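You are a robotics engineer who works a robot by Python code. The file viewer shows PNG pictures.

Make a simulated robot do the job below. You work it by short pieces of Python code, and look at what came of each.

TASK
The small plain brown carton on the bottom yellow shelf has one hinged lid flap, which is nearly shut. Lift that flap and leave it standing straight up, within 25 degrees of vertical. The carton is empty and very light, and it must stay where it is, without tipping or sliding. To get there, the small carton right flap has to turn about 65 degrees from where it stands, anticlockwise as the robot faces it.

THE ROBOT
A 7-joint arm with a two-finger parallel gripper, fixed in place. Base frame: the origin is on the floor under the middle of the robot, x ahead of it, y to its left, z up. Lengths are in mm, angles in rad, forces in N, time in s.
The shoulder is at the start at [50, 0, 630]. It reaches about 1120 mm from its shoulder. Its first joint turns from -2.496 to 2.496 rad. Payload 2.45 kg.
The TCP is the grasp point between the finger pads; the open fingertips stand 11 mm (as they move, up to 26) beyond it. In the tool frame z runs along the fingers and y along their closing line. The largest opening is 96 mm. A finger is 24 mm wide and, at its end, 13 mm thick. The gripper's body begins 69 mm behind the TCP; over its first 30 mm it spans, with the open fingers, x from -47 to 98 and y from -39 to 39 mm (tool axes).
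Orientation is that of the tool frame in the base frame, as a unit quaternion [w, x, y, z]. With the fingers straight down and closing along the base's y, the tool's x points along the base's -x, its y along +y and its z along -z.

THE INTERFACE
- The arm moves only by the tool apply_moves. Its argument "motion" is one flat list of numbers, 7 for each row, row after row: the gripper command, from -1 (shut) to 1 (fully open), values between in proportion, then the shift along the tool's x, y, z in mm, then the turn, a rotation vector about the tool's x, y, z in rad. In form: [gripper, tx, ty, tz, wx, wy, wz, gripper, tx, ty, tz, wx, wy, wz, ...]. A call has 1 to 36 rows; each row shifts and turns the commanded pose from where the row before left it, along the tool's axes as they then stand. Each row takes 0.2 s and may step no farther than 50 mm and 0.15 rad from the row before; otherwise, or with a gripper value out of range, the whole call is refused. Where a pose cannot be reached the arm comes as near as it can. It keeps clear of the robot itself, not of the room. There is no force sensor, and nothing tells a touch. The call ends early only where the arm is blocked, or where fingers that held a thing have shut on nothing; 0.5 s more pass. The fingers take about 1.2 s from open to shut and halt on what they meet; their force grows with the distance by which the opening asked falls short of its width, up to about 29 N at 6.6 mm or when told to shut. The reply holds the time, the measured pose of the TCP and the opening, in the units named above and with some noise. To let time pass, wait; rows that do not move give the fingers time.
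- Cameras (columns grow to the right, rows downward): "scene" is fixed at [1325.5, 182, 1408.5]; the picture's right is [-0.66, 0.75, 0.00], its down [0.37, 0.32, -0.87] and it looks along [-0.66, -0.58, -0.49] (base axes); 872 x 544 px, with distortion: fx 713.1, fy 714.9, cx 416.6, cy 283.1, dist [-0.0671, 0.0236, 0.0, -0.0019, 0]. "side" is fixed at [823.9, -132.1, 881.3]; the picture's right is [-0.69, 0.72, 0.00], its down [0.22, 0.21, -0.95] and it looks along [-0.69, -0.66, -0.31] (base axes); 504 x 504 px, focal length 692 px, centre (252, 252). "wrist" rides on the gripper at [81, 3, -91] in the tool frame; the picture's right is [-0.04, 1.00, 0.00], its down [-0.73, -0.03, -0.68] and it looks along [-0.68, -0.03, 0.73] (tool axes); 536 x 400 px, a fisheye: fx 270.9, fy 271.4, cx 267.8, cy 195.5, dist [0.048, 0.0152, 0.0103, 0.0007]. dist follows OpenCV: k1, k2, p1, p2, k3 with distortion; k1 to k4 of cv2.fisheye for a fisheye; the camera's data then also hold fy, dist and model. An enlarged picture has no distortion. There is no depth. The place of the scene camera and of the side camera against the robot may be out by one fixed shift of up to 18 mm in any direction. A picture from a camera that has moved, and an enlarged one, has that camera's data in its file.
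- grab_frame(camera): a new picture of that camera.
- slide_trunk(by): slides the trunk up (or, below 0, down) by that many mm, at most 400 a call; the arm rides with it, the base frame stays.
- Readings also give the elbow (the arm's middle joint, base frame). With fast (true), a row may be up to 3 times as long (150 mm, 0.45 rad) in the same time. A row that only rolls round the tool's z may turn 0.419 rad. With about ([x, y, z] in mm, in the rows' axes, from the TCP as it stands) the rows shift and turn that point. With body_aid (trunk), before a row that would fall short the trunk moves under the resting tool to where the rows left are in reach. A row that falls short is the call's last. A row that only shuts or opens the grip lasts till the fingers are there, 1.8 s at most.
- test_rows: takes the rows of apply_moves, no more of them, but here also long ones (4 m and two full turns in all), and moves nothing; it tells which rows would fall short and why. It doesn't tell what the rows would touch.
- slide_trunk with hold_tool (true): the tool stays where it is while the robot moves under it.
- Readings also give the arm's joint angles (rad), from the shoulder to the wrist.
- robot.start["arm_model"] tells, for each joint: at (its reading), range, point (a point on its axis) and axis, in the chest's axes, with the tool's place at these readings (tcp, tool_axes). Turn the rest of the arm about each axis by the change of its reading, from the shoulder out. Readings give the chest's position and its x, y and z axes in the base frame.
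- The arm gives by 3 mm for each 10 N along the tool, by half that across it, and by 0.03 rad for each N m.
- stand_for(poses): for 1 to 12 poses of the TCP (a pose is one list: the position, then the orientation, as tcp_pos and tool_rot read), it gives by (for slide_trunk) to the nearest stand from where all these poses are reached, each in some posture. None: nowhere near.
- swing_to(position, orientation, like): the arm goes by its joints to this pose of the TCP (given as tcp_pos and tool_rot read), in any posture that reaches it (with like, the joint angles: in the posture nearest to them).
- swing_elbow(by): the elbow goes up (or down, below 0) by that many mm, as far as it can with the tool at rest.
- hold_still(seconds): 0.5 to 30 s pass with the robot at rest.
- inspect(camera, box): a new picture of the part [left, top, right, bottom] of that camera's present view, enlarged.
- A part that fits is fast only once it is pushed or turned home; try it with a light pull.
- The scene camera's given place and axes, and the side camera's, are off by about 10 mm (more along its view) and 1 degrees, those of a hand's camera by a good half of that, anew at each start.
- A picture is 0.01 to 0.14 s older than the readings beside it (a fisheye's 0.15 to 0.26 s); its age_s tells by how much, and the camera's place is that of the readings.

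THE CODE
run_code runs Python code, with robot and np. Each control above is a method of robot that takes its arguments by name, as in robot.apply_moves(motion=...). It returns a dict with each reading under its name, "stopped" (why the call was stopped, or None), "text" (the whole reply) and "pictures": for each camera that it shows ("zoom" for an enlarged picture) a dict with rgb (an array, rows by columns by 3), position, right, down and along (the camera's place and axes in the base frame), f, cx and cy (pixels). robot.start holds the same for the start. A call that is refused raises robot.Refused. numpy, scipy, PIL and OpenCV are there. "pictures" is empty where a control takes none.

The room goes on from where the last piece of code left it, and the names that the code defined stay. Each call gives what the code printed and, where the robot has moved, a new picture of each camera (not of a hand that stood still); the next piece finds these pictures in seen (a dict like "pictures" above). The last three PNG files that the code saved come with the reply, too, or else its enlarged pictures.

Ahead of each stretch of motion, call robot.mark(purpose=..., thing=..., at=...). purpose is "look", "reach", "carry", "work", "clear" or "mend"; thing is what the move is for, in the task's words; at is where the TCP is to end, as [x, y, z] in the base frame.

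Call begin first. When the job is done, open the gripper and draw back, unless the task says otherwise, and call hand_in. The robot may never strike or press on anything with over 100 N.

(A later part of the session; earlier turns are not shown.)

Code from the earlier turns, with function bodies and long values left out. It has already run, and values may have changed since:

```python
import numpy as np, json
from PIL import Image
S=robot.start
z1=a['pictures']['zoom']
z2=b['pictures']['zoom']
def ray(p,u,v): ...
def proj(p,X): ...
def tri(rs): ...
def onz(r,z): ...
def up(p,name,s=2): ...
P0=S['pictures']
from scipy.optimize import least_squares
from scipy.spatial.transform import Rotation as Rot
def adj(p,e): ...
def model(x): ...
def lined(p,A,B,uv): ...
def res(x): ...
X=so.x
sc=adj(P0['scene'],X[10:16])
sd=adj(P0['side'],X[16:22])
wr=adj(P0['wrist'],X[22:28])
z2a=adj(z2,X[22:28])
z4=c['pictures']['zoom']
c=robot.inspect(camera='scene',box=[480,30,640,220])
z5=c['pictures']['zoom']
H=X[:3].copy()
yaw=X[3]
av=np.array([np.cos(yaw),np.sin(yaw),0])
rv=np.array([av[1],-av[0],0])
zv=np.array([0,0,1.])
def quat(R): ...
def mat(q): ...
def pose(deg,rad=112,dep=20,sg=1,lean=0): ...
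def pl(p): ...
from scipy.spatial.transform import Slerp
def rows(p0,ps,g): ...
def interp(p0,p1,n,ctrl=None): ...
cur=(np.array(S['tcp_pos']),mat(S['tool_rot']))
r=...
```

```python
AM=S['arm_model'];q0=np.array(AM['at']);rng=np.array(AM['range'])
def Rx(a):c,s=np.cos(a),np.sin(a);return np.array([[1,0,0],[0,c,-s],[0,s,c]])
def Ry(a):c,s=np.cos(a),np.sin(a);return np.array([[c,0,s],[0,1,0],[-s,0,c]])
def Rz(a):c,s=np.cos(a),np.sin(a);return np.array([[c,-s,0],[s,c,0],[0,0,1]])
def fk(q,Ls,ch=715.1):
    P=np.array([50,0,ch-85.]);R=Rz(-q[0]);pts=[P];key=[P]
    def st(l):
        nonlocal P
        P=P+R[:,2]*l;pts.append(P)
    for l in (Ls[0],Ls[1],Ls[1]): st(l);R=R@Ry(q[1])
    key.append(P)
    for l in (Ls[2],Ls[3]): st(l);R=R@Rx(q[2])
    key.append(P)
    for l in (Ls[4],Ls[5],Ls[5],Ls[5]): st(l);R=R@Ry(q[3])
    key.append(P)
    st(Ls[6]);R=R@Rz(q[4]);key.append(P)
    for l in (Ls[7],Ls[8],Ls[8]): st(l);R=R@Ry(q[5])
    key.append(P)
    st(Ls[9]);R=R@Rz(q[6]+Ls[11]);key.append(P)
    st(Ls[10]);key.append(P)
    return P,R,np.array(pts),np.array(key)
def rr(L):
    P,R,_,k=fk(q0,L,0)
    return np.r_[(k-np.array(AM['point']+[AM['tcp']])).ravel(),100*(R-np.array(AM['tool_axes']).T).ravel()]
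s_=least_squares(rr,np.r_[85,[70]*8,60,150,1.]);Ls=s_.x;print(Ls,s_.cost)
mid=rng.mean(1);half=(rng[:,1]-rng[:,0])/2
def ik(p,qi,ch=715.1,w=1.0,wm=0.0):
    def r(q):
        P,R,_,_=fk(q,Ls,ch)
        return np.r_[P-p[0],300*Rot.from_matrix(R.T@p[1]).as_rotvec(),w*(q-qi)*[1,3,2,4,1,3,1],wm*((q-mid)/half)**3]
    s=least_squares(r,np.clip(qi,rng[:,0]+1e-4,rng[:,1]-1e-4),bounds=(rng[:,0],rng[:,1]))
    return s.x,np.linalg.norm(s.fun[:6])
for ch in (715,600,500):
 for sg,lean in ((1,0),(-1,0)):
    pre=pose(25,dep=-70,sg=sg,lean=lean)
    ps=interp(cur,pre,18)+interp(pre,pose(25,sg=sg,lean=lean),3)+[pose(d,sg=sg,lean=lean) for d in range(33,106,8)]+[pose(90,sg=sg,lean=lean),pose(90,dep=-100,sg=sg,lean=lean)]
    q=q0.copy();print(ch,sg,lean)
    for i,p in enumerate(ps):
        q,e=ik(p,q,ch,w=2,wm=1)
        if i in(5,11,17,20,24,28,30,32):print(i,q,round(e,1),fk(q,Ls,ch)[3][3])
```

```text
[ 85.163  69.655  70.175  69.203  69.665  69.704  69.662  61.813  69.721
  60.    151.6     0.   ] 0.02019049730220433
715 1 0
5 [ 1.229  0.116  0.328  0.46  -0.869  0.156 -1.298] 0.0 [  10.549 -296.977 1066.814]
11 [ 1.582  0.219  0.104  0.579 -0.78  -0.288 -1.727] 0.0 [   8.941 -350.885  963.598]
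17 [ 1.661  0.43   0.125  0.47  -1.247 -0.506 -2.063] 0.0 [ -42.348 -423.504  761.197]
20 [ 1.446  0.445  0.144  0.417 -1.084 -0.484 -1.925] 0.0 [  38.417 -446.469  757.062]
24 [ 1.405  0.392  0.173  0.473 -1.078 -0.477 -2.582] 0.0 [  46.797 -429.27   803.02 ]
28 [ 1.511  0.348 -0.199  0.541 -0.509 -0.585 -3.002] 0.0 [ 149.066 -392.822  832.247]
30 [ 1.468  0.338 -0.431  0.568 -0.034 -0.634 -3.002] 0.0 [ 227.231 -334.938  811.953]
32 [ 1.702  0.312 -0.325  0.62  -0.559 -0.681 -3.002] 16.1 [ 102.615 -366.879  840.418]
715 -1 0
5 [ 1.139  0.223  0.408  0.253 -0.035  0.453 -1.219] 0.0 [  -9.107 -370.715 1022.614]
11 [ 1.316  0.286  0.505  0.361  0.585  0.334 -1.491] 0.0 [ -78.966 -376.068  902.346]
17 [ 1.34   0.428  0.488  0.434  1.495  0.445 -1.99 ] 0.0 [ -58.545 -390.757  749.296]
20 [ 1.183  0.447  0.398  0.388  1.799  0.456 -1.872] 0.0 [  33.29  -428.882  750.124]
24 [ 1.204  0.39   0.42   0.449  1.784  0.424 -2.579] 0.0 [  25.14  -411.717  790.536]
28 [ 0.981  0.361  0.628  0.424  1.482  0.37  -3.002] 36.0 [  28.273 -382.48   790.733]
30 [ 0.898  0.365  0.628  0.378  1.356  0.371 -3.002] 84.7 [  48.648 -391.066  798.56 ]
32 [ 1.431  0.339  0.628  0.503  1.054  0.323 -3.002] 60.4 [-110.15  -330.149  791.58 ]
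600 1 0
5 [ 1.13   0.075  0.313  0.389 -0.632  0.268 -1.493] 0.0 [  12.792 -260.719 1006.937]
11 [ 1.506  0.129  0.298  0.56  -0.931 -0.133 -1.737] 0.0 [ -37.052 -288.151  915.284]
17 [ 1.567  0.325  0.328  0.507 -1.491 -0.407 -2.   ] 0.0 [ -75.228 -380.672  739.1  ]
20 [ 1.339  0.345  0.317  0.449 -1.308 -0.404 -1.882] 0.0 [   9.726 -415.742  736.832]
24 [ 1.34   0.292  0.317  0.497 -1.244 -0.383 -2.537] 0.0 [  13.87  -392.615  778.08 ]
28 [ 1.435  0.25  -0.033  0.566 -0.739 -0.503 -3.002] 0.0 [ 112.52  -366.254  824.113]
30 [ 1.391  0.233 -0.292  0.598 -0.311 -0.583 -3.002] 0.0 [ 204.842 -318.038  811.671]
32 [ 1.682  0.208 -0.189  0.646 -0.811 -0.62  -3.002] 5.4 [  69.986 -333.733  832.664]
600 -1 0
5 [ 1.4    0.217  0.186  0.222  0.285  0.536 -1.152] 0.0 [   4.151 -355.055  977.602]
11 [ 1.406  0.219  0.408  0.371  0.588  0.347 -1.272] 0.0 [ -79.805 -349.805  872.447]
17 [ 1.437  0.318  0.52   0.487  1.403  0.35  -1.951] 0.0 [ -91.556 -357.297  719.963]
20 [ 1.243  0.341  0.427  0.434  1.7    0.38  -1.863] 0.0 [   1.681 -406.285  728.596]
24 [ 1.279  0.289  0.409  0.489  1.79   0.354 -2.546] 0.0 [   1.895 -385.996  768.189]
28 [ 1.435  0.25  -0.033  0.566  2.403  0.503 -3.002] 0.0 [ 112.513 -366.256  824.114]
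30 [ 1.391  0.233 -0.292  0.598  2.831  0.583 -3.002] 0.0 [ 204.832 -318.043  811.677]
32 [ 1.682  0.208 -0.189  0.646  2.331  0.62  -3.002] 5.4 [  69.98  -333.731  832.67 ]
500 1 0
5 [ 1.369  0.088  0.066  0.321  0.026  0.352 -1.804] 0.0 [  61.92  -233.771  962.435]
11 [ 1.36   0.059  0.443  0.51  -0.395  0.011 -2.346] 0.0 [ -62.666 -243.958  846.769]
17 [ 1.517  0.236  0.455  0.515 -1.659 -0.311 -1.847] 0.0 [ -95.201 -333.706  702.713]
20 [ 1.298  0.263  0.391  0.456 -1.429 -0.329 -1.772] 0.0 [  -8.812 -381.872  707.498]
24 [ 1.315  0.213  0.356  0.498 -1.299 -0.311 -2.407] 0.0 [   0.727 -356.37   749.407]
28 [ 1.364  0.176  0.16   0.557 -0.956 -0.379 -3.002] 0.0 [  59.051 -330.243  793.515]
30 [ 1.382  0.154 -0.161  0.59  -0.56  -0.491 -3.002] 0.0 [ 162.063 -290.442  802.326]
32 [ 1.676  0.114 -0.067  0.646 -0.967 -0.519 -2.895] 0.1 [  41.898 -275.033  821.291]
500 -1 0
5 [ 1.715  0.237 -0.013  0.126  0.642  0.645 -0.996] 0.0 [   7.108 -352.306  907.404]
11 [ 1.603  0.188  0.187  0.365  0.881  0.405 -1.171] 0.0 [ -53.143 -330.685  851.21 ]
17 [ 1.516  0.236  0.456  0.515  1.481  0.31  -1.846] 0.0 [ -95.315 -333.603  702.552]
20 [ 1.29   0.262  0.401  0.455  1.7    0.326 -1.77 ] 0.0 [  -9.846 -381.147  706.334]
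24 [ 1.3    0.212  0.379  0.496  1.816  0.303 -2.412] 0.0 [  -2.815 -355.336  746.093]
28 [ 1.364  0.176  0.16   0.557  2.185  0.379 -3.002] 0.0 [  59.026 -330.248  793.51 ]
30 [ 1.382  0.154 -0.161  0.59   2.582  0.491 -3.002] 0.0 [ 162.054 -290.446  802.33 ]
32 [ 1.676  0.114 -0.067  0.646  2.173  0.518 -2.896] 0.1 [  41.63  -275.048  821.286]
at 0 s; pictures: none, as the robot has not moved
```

```python
arm_n=[onz(ray(sc,1328/2,552/2),578),onz(ray(sc,1365/2,510/2),625),onz(ray(sc,1530/2,495/2),625)]
arm_f=[onz(ray(sc,1205/2,355/2),625),onz(ray(sc,1370/2,343/2),625)]
seat=[onz(ray(sc,1250/2,652/2),445),onz(ray(sc,1128/2,488/2),445),onz(ray(sc,1480/2,632/2),445)]
print(arm_n,arm_f,seat, tri([ray(sc,1205/2,352/2),ray(sd,985/2,300/2)]))
nv=np.array([.71,-.704,0])
def segd(P,A,B):
    t=np.clip((P-A)@(B-A)/((B-A)@(B-A)),0,1);return np.linalg.norm(P-A-t*(B-A))
def pose2(deg,roll,rad=112,dep=10,pitch=0):
    P,_=pose(deg,rad,dep);_,R=pose(roll)
    return P,Rot.from_rotvec(-rv*np.radians(pitch)).as_matrix()@R
for pitch in (0,10,20):
    pre=pose2(25,25,dep=-60,pitch=pitch)
    end=pose2(92,75,pitch=pitch)
    ps=interp(cur,pre,16)+interp(pre,pose2(25,25,pitch=pitch),3)+[pose2(25+67*t,25+50*t,pitch=pitch) for t in np.linspace(.1,1,10)]+interp(end,pose2(92,75,dep=-90,pitch=pitch),4)
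    print(pitch,pre[1][:,2],robot.test_rows(motion=rows(cur,ps,0))['text'])
    q=q0.copy()
    for i,p in enumerate(ps):
        q,e=ik(p,q,715,w=2,wm=1);pts=fk(q,Ls)[2]
        if i in(3,7,11,15,18,23,28,32):
            print(i,q,round(e,1),'armrest',round(min(min(segd(P,arm_n[0],arm_n[1]),segd(P,arm_n[1],arm_n[2])) for P in pts)),'seat',round(min(min(segd(P,seat[0],seat[1]),segd(P,seat[0],seat[2])) for P in pts)),'shelf',round(641-max(pts[:-1]@nv)))
```

```text
[array([-165.566, -372.8  ,  578.   ]), array([-208.071, -354.01 ,  625.   ]), array([-389.006, -218.446,  625.   ])] [array([-526.022, -748.301,  625.   ]), array([-751.618, -586.622,  625.   ])] [array([-102.127, -421.028,  445.   ]), array([-387.115, -774.636,  445.   ]), array([-344.903, -223.182,  445.   ])] (array([-488.459, -727.585,  645.131]), [2.4, 2.4])
0 [ 0.795 -0.606  0.   ] every row is in reach
3 [ 1.126  0.119  0.337  0.401 -0.737  0.258 -1.338] 0.0 armrest 415 seat 424 shelf 179
7 [ 1.462  0.153  0.129  0.543 -0.793 -0.097 -1.374] 0.0 armrest 367 seat 399 shelf 206
11 [ 1.604  0.27   0.115  0.569 -0.868 -0.355 -1.853] 0.0 armrest 254 seat 294 shelf 216
15 [ 1.639  0.431  0.122  0.465 -1.222 -0.505 -2.05 ] 0.0 armrest 161 seat 169 shelf 201
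18 [ 1.466  0.443  0.144  0.424 -1.103 -0.487 -1.942] 0.0 armrest 225 seat 219 shelf 132
23 [ 1.416  0.388  0.187  0.482 -1.11  -0.477 -2.487] 0.0 armrest 248 seat 259 shelf 137
28 [ 1.421  0.357  0.064  0.544 -0.88  -0.531 -3.002] 0.0 armrest 287 seat 298 shelf 145
32 [ 1.692  0.334 -0.158  0.612 -0.823 -0.641 -3.002] 0.0 armrest 226 seat 257 shelf 245
10 [ 0.783 -0.597 -0.174] every row is in reach
3 [ 1.1    0.126  0.339  0.383 -0.7    0.284 -1.391] 0.0 armrest 415 seat 424 shelf 174
7 [ 1.387  0.152  0.228  0.516 -0.938 -0.015 -1.364] 0.0 armrest 381 seat 399 shelf 197
11 [ 1.551  0.248  0.167  0.554 -0.918 -0.266 -1.828] 0.0 armrest 279 seat 320 shelf 208
15 [ 1.589  0.391  0.176  0.48  -1.263 -0.42  -2.022] 0.0 armrest 185 seat 206 shelf 199
18 [ 1.425  0.405  0.183  0.436 -1.155 -0.405 -1.909] 0.0 armrest 245 seat 250 shelf 129
23 [ 1.395  0.349  0.203  0.491 -1.109 -0.392 -2.45 ] 0.0 armrest 274 seat 293 shelf 135
28 [ 1.369  0.318  0.142  0.549 -0.921 -0.427 -3.002] 0.0 armrest 309 seat 330 shelf 143
32 [ 1.645  0.293 -0.065  0.62  -0.894 -0.533 -3.002] 0.0 armrest 245 seat 282 shelf 242
20 [ 0.747 -0.57  -0.342] every row is in reach
3 [ 1.077  0.134  0.338  0.365 -0.663  0.31  -1.439] 0.0 armrest 415 seat 424 shelf 168
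7 [ 1.28   0.148  0.337  0.484 -0.963  0.072 -1.477] 0.0 armrest 393 seat 399 shelf 187
11 [ 1.472  0.232  0.244  0.532 -1.002 -0.167 -1.799] 0.0 armrest 305 seat 345 shelf 198
15 [ 1.508  0.353  0.254  0.483 -1.339 -0.322 -1.969] 0.0 armrest 217 seat 246 shelf 192
18 [ 1.353  0.371  0.241  0.435 -1.246 -0.314 -1.838] 0.0 armrest 273 seat 287 shelf 123
23 [ 1.336  0.315  0.248  0.487 -1.154 -0.296 -2.389] 0.0 armrest 305 seat 331 shelf 128
28 [ 1.329  0.282  0.153  0.545 -0.892 -0.336 -2.94 ] 0.0 armrest 342 seat 367 shelf 136
32 [ 1.589  0.255  0.031  0.619 -0.94  -0.415 -2.995] 0.0 armrest 272 seat 312 shelf 235
at 0 s; pictures: scene, wrist, side
```

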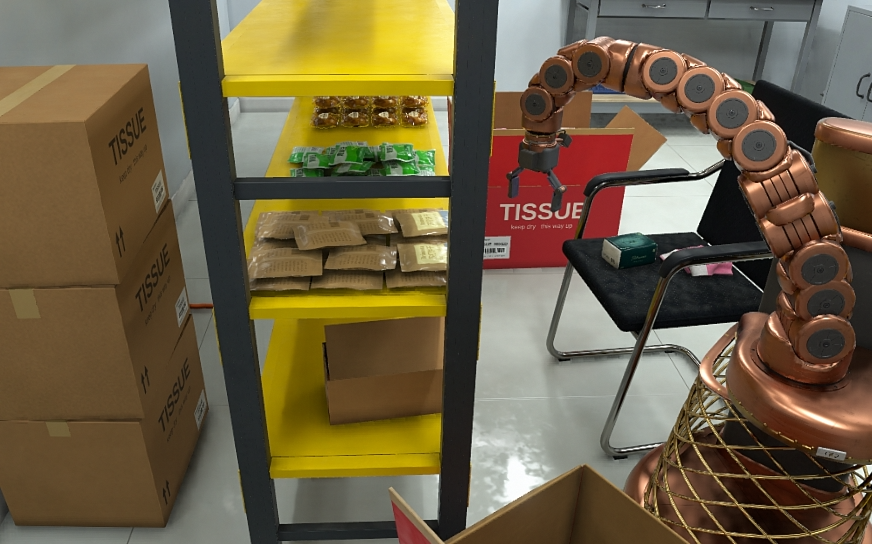

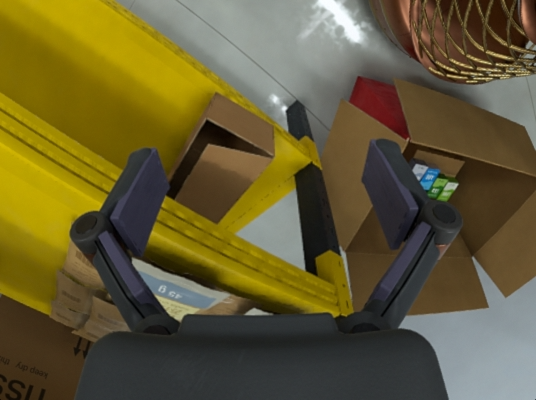

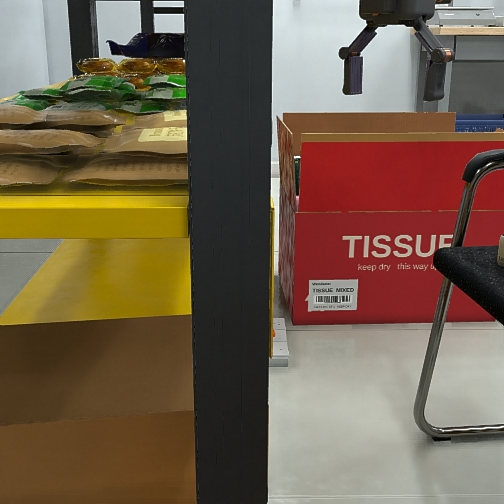

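```python
pre=pose2(25,25,dep=-55,pitch=10)
worst=1e9
for q3 in np.linspace(-.6,.62,8):
    q,e=ik(pre,np.array([1.5,.39,q3,.48,-1.26-1.2*(q3-.17),-.42,-2.0+1.2*(q3-.17)]),w=2);pts=fk(q,Ls)[2]
    d=min(min(segd(P,arm_n[0],arm_n[1]),segd(P,arm_n[1],arm_n[2]),segd(P,seat[0],seat[1])) for P in pts);print(q,round(e,1),round(d))
    if e<1: worst=min(worst,d)
def ease(p0,p1,n,k=2):
    w=np.ones(n)
    for i in range(k): w[i]=w[-1-i]=(i+1)/(k+1)
    ts=np.clip(np.cumsum(w)/w.sum(),0,1);sl=Slerp([0,1],Rot.from_matrix([p0[1],p1[1]]))
    return [(p0[0]*(1-t)+p1[0]*t,sl(t).as_matrix()) for t in ts]
G=22/48-1
ps=ease(cur,pre,17)
mo=rows(cur,ps,np.r_[np.linspace(1,G,11)[1:],[G]*7])
print(np.linalg.norm(np.array(mo).reshape(-1,7)[:,4:],axis=1).max())
t=robot.test_rows(motion=mo)['text'];print(t,worst)
if worst>140 and t.startswith('every'):
    robot.mark(purpose='reach',thing='small carton right flap',at=[float(v) for v in pose2(25,25)[0]])
    r=robot.apply_moves(motion=mo);print(r['text']);cmd=pre;print(pre[0],quat(pre[1]))
```

```text
[ 1.931  0.372 -0.371  0.48  -0.614 -0.523 -1.759] 0.0 210
[ 1.86   0.378 -0.257  0.484 -0.753 -0.508 -1.84 ] 0.0 208
[ 1.786  0.384 -0.138  0.486 -0.893 -0.487 -1.91 ] 0.0 205
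[ 1.706  0.388 -0.013  0.484 -1.038 -0.462 -1.968] 0.0 198
[ 1.615  0.391  0.122  0.48  -1.191 -0.432 -2.007] 0.0 192
[ 1.509  0.391  0.268  0.471 -1.359 -0.398 -2.017] 0.0 185
[ 1.382  0.388  0.424  0.455 -1.547 -0.365 -1.986] 0.0 179
[ 1.235  0.38   0.577  0.429 -1.747 -0.339 -1.904] 0.0 175
0.12420382882724652
every row is in reach 175.40507324523247
t: 4.0
tcp_pos: [229.9, -615.4, 536.9]
tool_rot: [-0.153, 0.482, -0.595, 0.624]
finger_gap: 21.7
joint angles: [1.721, 0.387, -0.04, 0.483, -1.005, -0.468, -1.958]
elbow: [0.5, -427.5, 809.1]
joints allow a turn about the tool's z of: [4.887, -1.396]
trunk travel left (down, up): [-290.0, 350.0]
chest position: [-0.4, -0.2, 714.7]
chest axes: [[1.0, 0.0, 0.0001], [0.0, 1.0, 0.0001], [-0.0001, -0.0001, 1.0]]
[ 229.03  -614.4    537.365] [-0.1538458035472814, 0.4805030491852651, -0.5966078348103785, 0.6241052634751817]
at 4 s; pictures: scene, wrist, side
```

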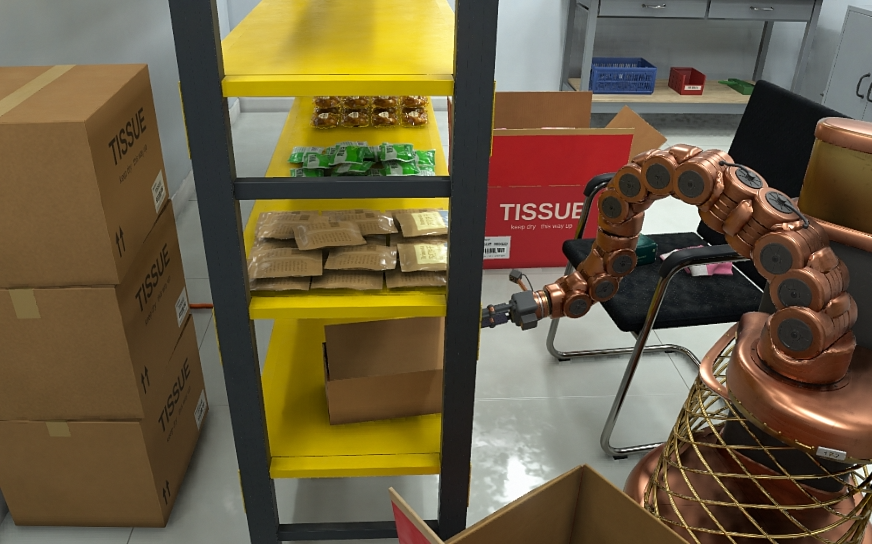

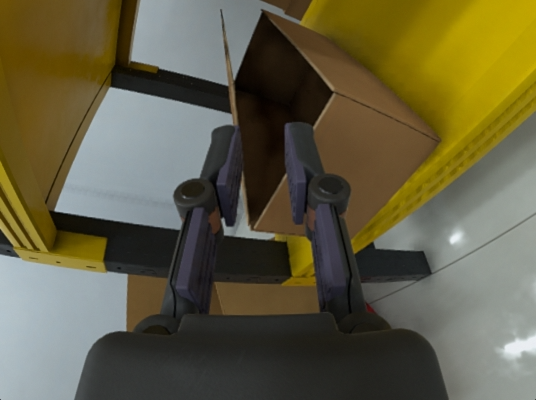

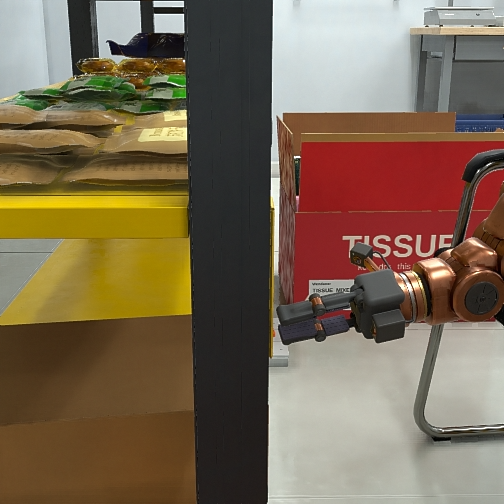

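```python
W1=seen['wrist'];SD1=seen['side'];SC1=seen['scene']
z6=robot.inspect(camera='wrist',box=[190,0,450,260])['pictures']['zoom'];up(z6,'z6.png')
print({k:v for k,v in z6.items() if k!='rgb'},z6['rgb'].shape)
for k,v in model(X).items():print(k,proj(z6,v)*2,proj(W1,v))
up(W1,'b.png',3)
```

```text
{'position': array([ 117. , -625.7,  586.4]), 'right': array([-0.364, -0.213, -0.907]), 'down': array([-0.162,  0.973, -0.164]), 'along': array([ 0.917,  0.087, -0.388]), 'f': 425.4, 'cx': 146.7, 'cy': 417.2, 'age_s': 0.195} (536, 536, 3)
nth [[278.972 967.35 ]] [[263.238 237.615]]
ntf [[580.069 507.908]] [[353.168  98.094]]
nbh [[ 603.055 1003.901]] [[361.991 247.154]]
nbf [[978.481 668.397]] [[454.995 150.057]]
fth [[193.126 491.586]] [[237.329  91.136]]
ftf [[300.136 177.322]] [[269.671  12.657]]
fbh [[390.529 557.912]] [[297.747 110.095]]
fbf [[528.649 294.498]] [[334.64   41.816]]
fn [[240.398 489.742]] [[251.661  90.36 ]]
ff [[155.716 171.072]] [[229.822  12.193]]
at 4 s; pictures: z6.png, b.png
```

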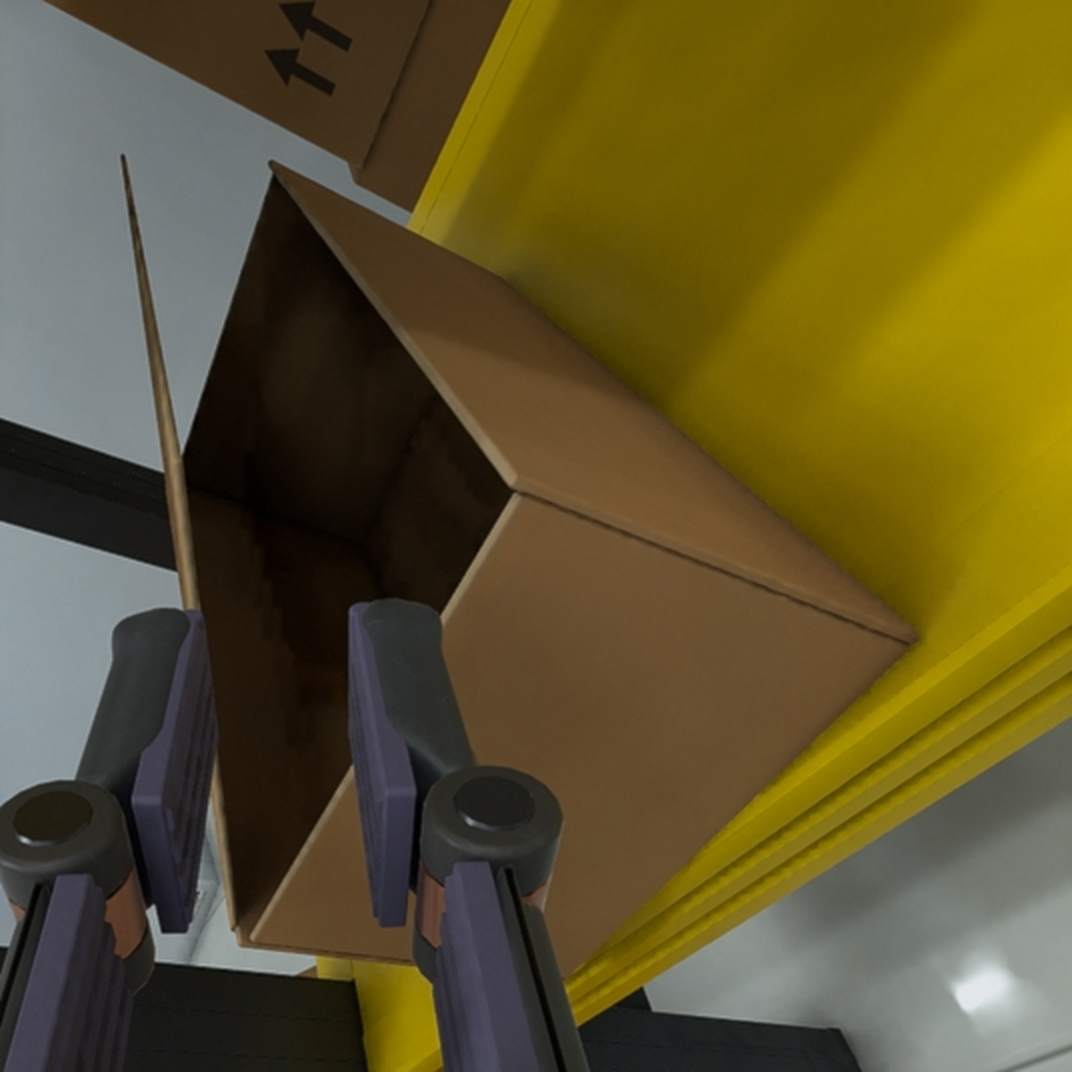

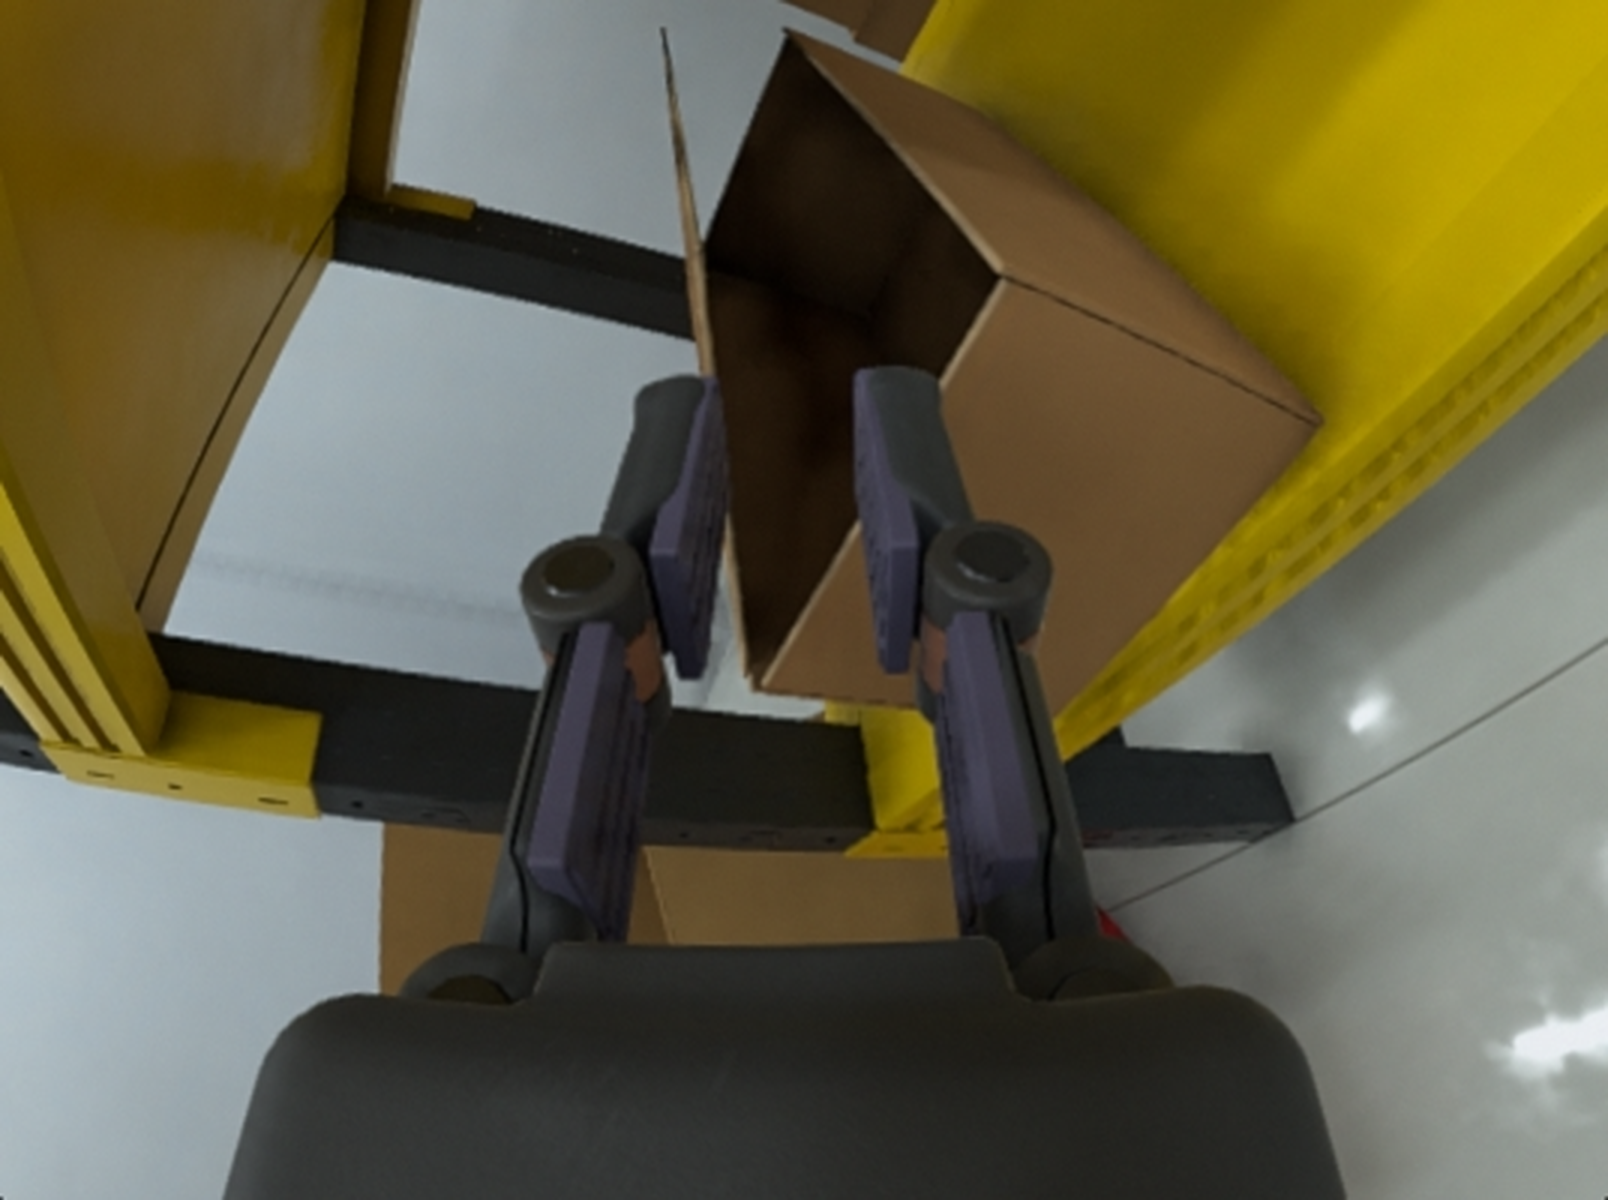

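```python
def adjw(p,e):
    C=np.stack([p['right'],p['down'],p['along']],1)
    return adj(p,np.r_[C@e[:3],C@e[3:]])
T1=(np.array(r['tcp_pos']),mat(r['tool_rot']))
def h2(uv,s=2): return (np.array(uv,float)+.5)/s-.5
def ony(p,T,uv,y):
    o,d=ray(p,*uv);o=T[1].T@(o-T[0]);d=T[1].T@d;return o+d*(y-o[1])/d[1]
def res2(x):
    m=model(x);es,ed,ew=x[10:16],x[16:22],x[22:28]
    s=adj(z1,es);w=adj(adjw(z2,ew),x[28:34]);d=adj(P0['side'],ed);s0=adj(P0['scene'],es);w1=adjw(z6,ew)
    r=[]
    for k,uv in dict(nbf=(242,90),ntf=(217,166),nbh=(404,192),nth=(405,277),fn=(225,240)).items(): r+=list((proj(w,m[k])[0]-uv)/1.5)
    for A,B,uv in [('nth','fth',(252,456)),('fn','ff',(131,392)),('ntf','ftf',(112,345))]: r.append(lined(w,m[A],m[B],uv)/1.5)
    for k,uv in dict(ntf=(517,479),nbf=(919,636),ftf=(271,160),fbf=(501,277),nth=(240,946),fn=(173,460),ff=(123,155)).items(): r+=list((proj(w1,m[k])[0]-h2(uv))/1.5)
    for k,uv in dict(fbh=(249,460),fth=(241,308),ftf=(223,178),ff=(230,120)).items(): r+=list((proj(s,m[k])[0]-uv)/2)
    for A,B,uv in [('nth','fth',(632,266)),('fn','ff',(540,91)),('nbh','fbh',(627,417))]: r.append(lined(s,m[A],m[B],uv)/2)
    for A,B,uv in [('fn','ff',(0,325.5)),('fn','ff',(192,314.5)),('nth','fth',(0,425.5)),('nth','fth',(194,410))]: r.append(lined(d,m[A],m[B],uv)/1.5)
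    T=[[130.2,-570+54,799.6],[130.2,-570-54,799.6]]
    r+=list((proj(s0,T)-np.array([[1113,420],[1026,394]])/2).ravel()/1.5)
    r+=list((proj(d,T)-np.array([[868,200],[705,189]])/2).ravel()/1.5)
    for a_,b_ in [((162,798),(385,790)),((202,611),(350,605))]:
        A=ony(w1,T1,h2(a_),-10.85);A[1]*=-1
        r+=list((proj(w1,T1[0]+T1[1]@A)[0]-h2(b_))/3)
    r+=list(es[:3]/12)+list(es[3:]/0.015)+list(ed[:3]/12)+list(ed[3:]/0.015)+list(ew[:3]/4)+list(ew[3:]/0.008)+list(x[28:31]/1)+list(x[31:34]/0.003)
    return np.array(r)
so=least_squares(res2,np.r_[X,np.zeros(6)],x_scale=np.r_[[10]*3,.1,10,10,10,.1,.1,1,([10]*3+[.01]*3)*4])
X2=so.x;print(X2,so.cost);print(so.fun)
print(np.sqrt(np.diag(np.linalg.inv(so.jac.T@so.jac))))
for k,v in model(X2).items():print(k,v,T1[1].T@(v-T1[0]))
w1=adjw(z6,X2[22:28])
print([ony(w1,T1,h2(a_),y) for a_,y in [((162,798),-10.85),((385,790),10.85),((202,611),-10.85),((350,605),10.85)]])
```

```text
[ 341.04  -564.531  495.97    -0.653  142.862  299.423  117.795  135.842
    0.436    6.644    4.333   -5.947  -14.687    0.006   -0.002    0.015
   -2.397    4.113   -6.027   -0.003   -0.001   -0.002    2.716    5.126
    2.664   -0.006    0.001    0.007   -0.03    -0.236    0.031   -0.001
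    0.      -0.001] 9.100594167836297
[ 0.728  0.069 -0.816 -0.173 -0.908  0.011  0.884 -0.129  0.26   0.488
 -0.326 -0.662  0.381 -0.648 -0.644  0.347  0.552 -0.017  0.181 -0.094
 -0.036  0.116 -0.131  0.346  0.415  0.164 -0.043  0.656 -0.155 -0.807
  0.703  0.11   0.027  0.133 -0.184  0.557 -0.398 -0.775 -0.104 -0.818
  0.488  0.113 -0.346  0.577  0.214  0.027 -0.069  0.338  0.137 -0.023
 -0.418 -0.07   0.747 -0.119  0.361 -0.496 -1.224  0.432 -0.132  1.004
 -0.2    0.343 -0.502 -0.193 -0.096 -0.123  0.679  1.281  0.666 -0.731
  0.185  0.833 -0.03  -0.236  0.031 -0.289  0.096 -0.356]
[2.431 1.282 1.377 0.004 1.001 3.496 1.21  0.984 0.005 0.91  9.76  9.26
 9.313 0.005 0.006 0.006 8.108 6.92  7.954 0.008 0.009 0.01  0.435 1.581
 2.699 0.004 0.003 0.003 0.942 0.933 0.982 0.003 0.003 0.003]
nth [ 341.04  -564.531  495.97 ] [-110.354  -18.538   63.979]
ntf [ 254.213 -677.98   495.97 ] [18.835 42.45  63.451]
nbh [ 341.04  -564.531  378.174] [-159.808   86.397   84.442]
nbf [ 254.213 -677.98   378.174] [-30.619 147.385  83.913]
fth [ 578.817 -746.511  495.97 ] [-87.163 -65.108 358.848]
ftf [ 491.99 -859.96  495.97] [ 42.026  -4.121 358.319]
fbh [ 578.817 -746.511  378.174] [-136.617   39.826  379.31 ]
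fbf [ 491.99  -859.96   378.174] [ -7.427 100.814 378.782]
fn [ 271.467 -666.369  553.292] [ 25.594 -18.06   60.109]
ff [ 498.69  -840.272  553.292] [ 47.757 -62.564 341.891]
[array([ 24.147, -10.85 , -28.639]), array([ 26.025,  10.85 , -30.935]), array([ 19.353, -10.85 ,  17.909]), array([13.151, 10.85 , 29.423])]
at 4 s; pictures: none, as the robot has not moved
```

```python
H=X2[:3].copy();yaw=X2[3]
av=np.array([np.cos(yaw),np.sin(yaw),0]);rv=np.array([av[1],-av[0],0])
a1=pose2(25,25,dep=-29,pitch=6)
ins=interp(cmd,a1,2)+[pose2(25,25,dep=d,pitch=p) for d,p in((-15,4),(-3,2),(7,.7),(12,0))]
tt=np.cumsum(np.r_[.5,.8,[1]*11,.7,.4]);tt/=tt[-1]
lift=[pose2(25+68*t,25+52*t,dep=12) for t in tt]
out=interp(lift[-1],pose2(90,75,dep=-90,pitch=10),5)
t=robot.test_rows(motion=rows(cmd,ins+lift+out,G))['text'];print(t)
if t.startswith('every'):
    robot.mark(purpose='reach',thing='small carton right flap',at=[float(v) for v in ins[-1][0]])
    r=robot.apply_moves(motion=rows(cmd,ins,G));print(r['text']);cmd=ins[-1];print(cmd[0],quat(cmd[1]))
```

```text
every row is in reach
t: 5.6
tcp_pos: [289.4, -650.9, 543.2]
tool_rot: [-0.168, 0.444, -0.552, 0.685]
finger_gap: 21.7
joint angles: [1.59, 0.435, -0.016, 0.435, -0.909, -0.504, -1.925]
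elbow: [48.5, -445.5, 767.4]
joints allow a turn about the tool's z of: [4.887, -1.222]
trunk travel left (down, up): [-290.0, 350.0]
chest position: [-0.4, -0.2, 714.6]
chest axes: [[1.0, 0.0, 0.0], [0.0, 1.0, 0.0002], [0.0, -0.0002, 1.0]]
[ 288.877 -652.432  543.303] [-0.1684996285246941, 0.4429401743569203, -0.551184181504387, 0.6867371223306922]
at 6 s; pictures: scene, wrist, side
```

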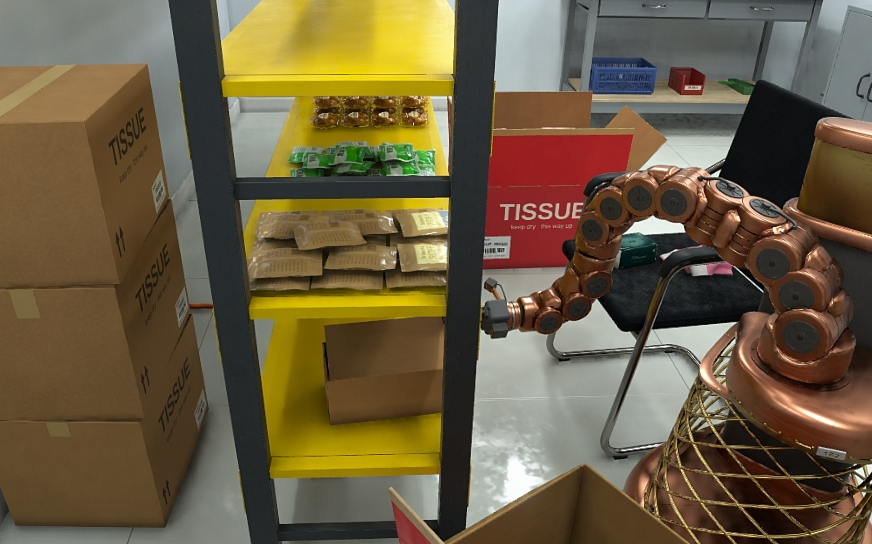

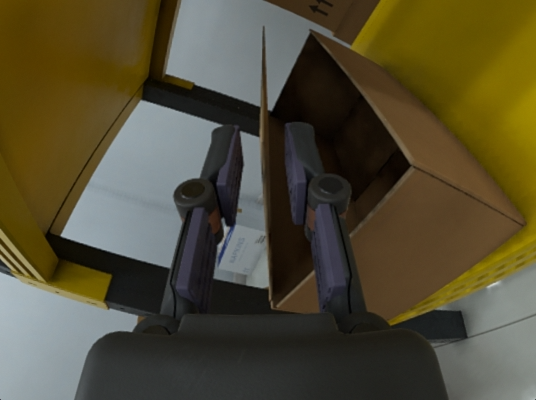

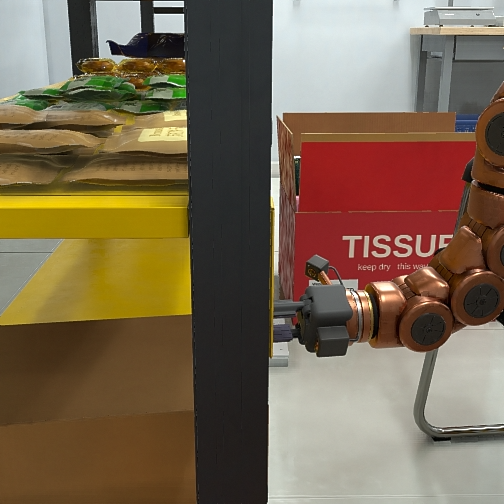

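```python
w=adjw(seen['wrist'],X2[22:28])
for k,v in model(X2).items():print(k,proj(w,v))
robot.mark(purpose='work',thing='small carton right flap',at=[float(v) for v in lift[-1][0]])
r=robot.apply_moves(motion=rows(cmd,lift[:6],G));print(r['text']);cmd=lift[5];print(25+68*tt[5],cmd[0])
z7=robot.inspect(camera='scene',box=[290,290,480,450])['pictures']['zoom'];up(z7,'z7.png',1)
```

```text
nth [[271.295 309.29 ]]
ntf [[414.351 159.208]]
nbh [[389.952 320.935]]
nbf [[529.111 223.631]]
fth [[267.55  114.773]]
ftf [[309.145  27.314]]
fbh [[333.337 140.203]]
fbf [[380.986  64.874]]
fn [[258.115 138.397]]
ff [[262.821  24.366]]
t: 7.3
tcp_pos: [308.6, -627.4, 584.0]
tool_rot: [-0.041, 0.534, -0.465, 0.705]
finger_gap: 21.7
joint angles: [1.567, 0.386, -0.054, 0.485, -0.808, -0.524, -2.309]
elbow: [73.6, -427.5, 811.4]
joints allow a turn about the tool's z of: [5.411, -1.047]
trunk travel left (down, up): [-290.0, 350.0]
chest position: [-0.4, -0.2, 714.6]
chest axes: [[1.0, 0.0, 0.0], [0.0, 1.0, 0.0002], [0.0, -0.0002, 1.0]]
51.8955223880597 [ 308.564 -626.71   584.101]
at 7 s; pictures: scene, wrist, side, z7.png
```

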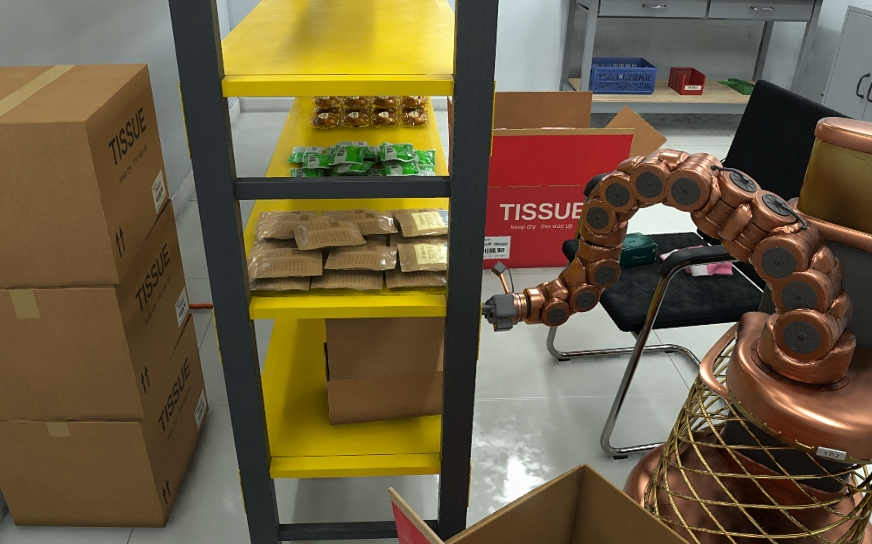

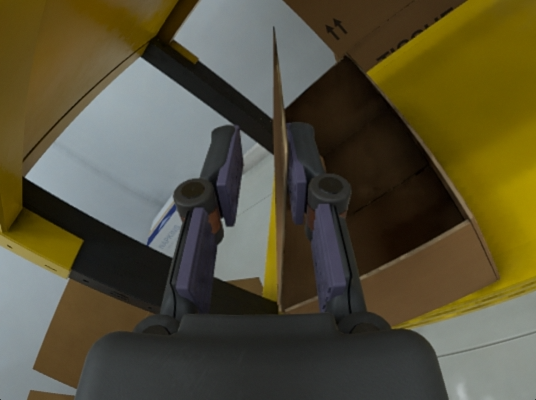

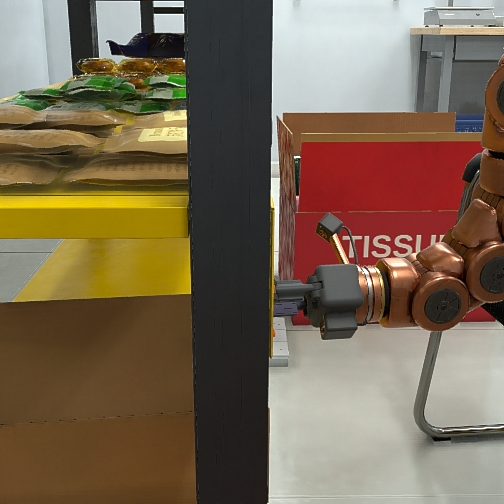

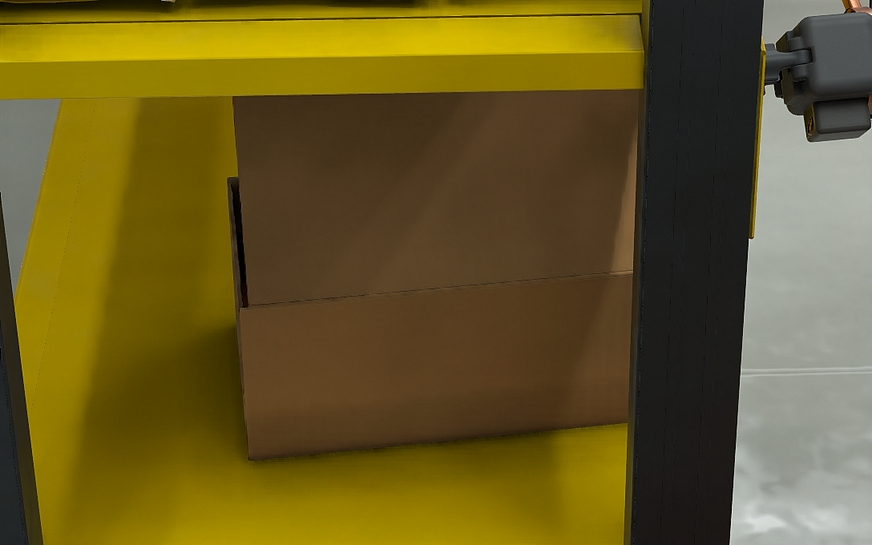

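```python
W2=w;W3=seen['wrist'];SD3=seen['side'];T3=(np.array(r['tcp_pos']),mat(r['tool_rot']))
z8=robot.inspect(camera='wrist',box=[210,15,520,325])['pictures']['zoom'];up(z8,'z8.png')
z9=robot.inspect(camera='wrist',box=[200,90,340,230])['pictures']['zoom'];up(z9,'z9.png')
up(W2,'b.png',3)
xx=X2.copy();xx[8]=np.radians(47)
for k,v in model(xx).items():print(k,proj(adjw(z8,X2[22:28]),v)*2)
```

```text
nth [[206.882 929.426]]
ntf [[769.681 682.659]]
nbh [[ 421.471 1015.607]]
nbf [[888.896 884.788]]
fth [[177.587 455.123]]
ftf [[365.682 270.019]]
fbh [[293.746 557.886]]
fbf [[475.87 417.84]]
fn [[187.546 517.76 ]]
ff [[163.821 200.804]]
at 7 s; pictures: z8.png, z9.png, b.png
```

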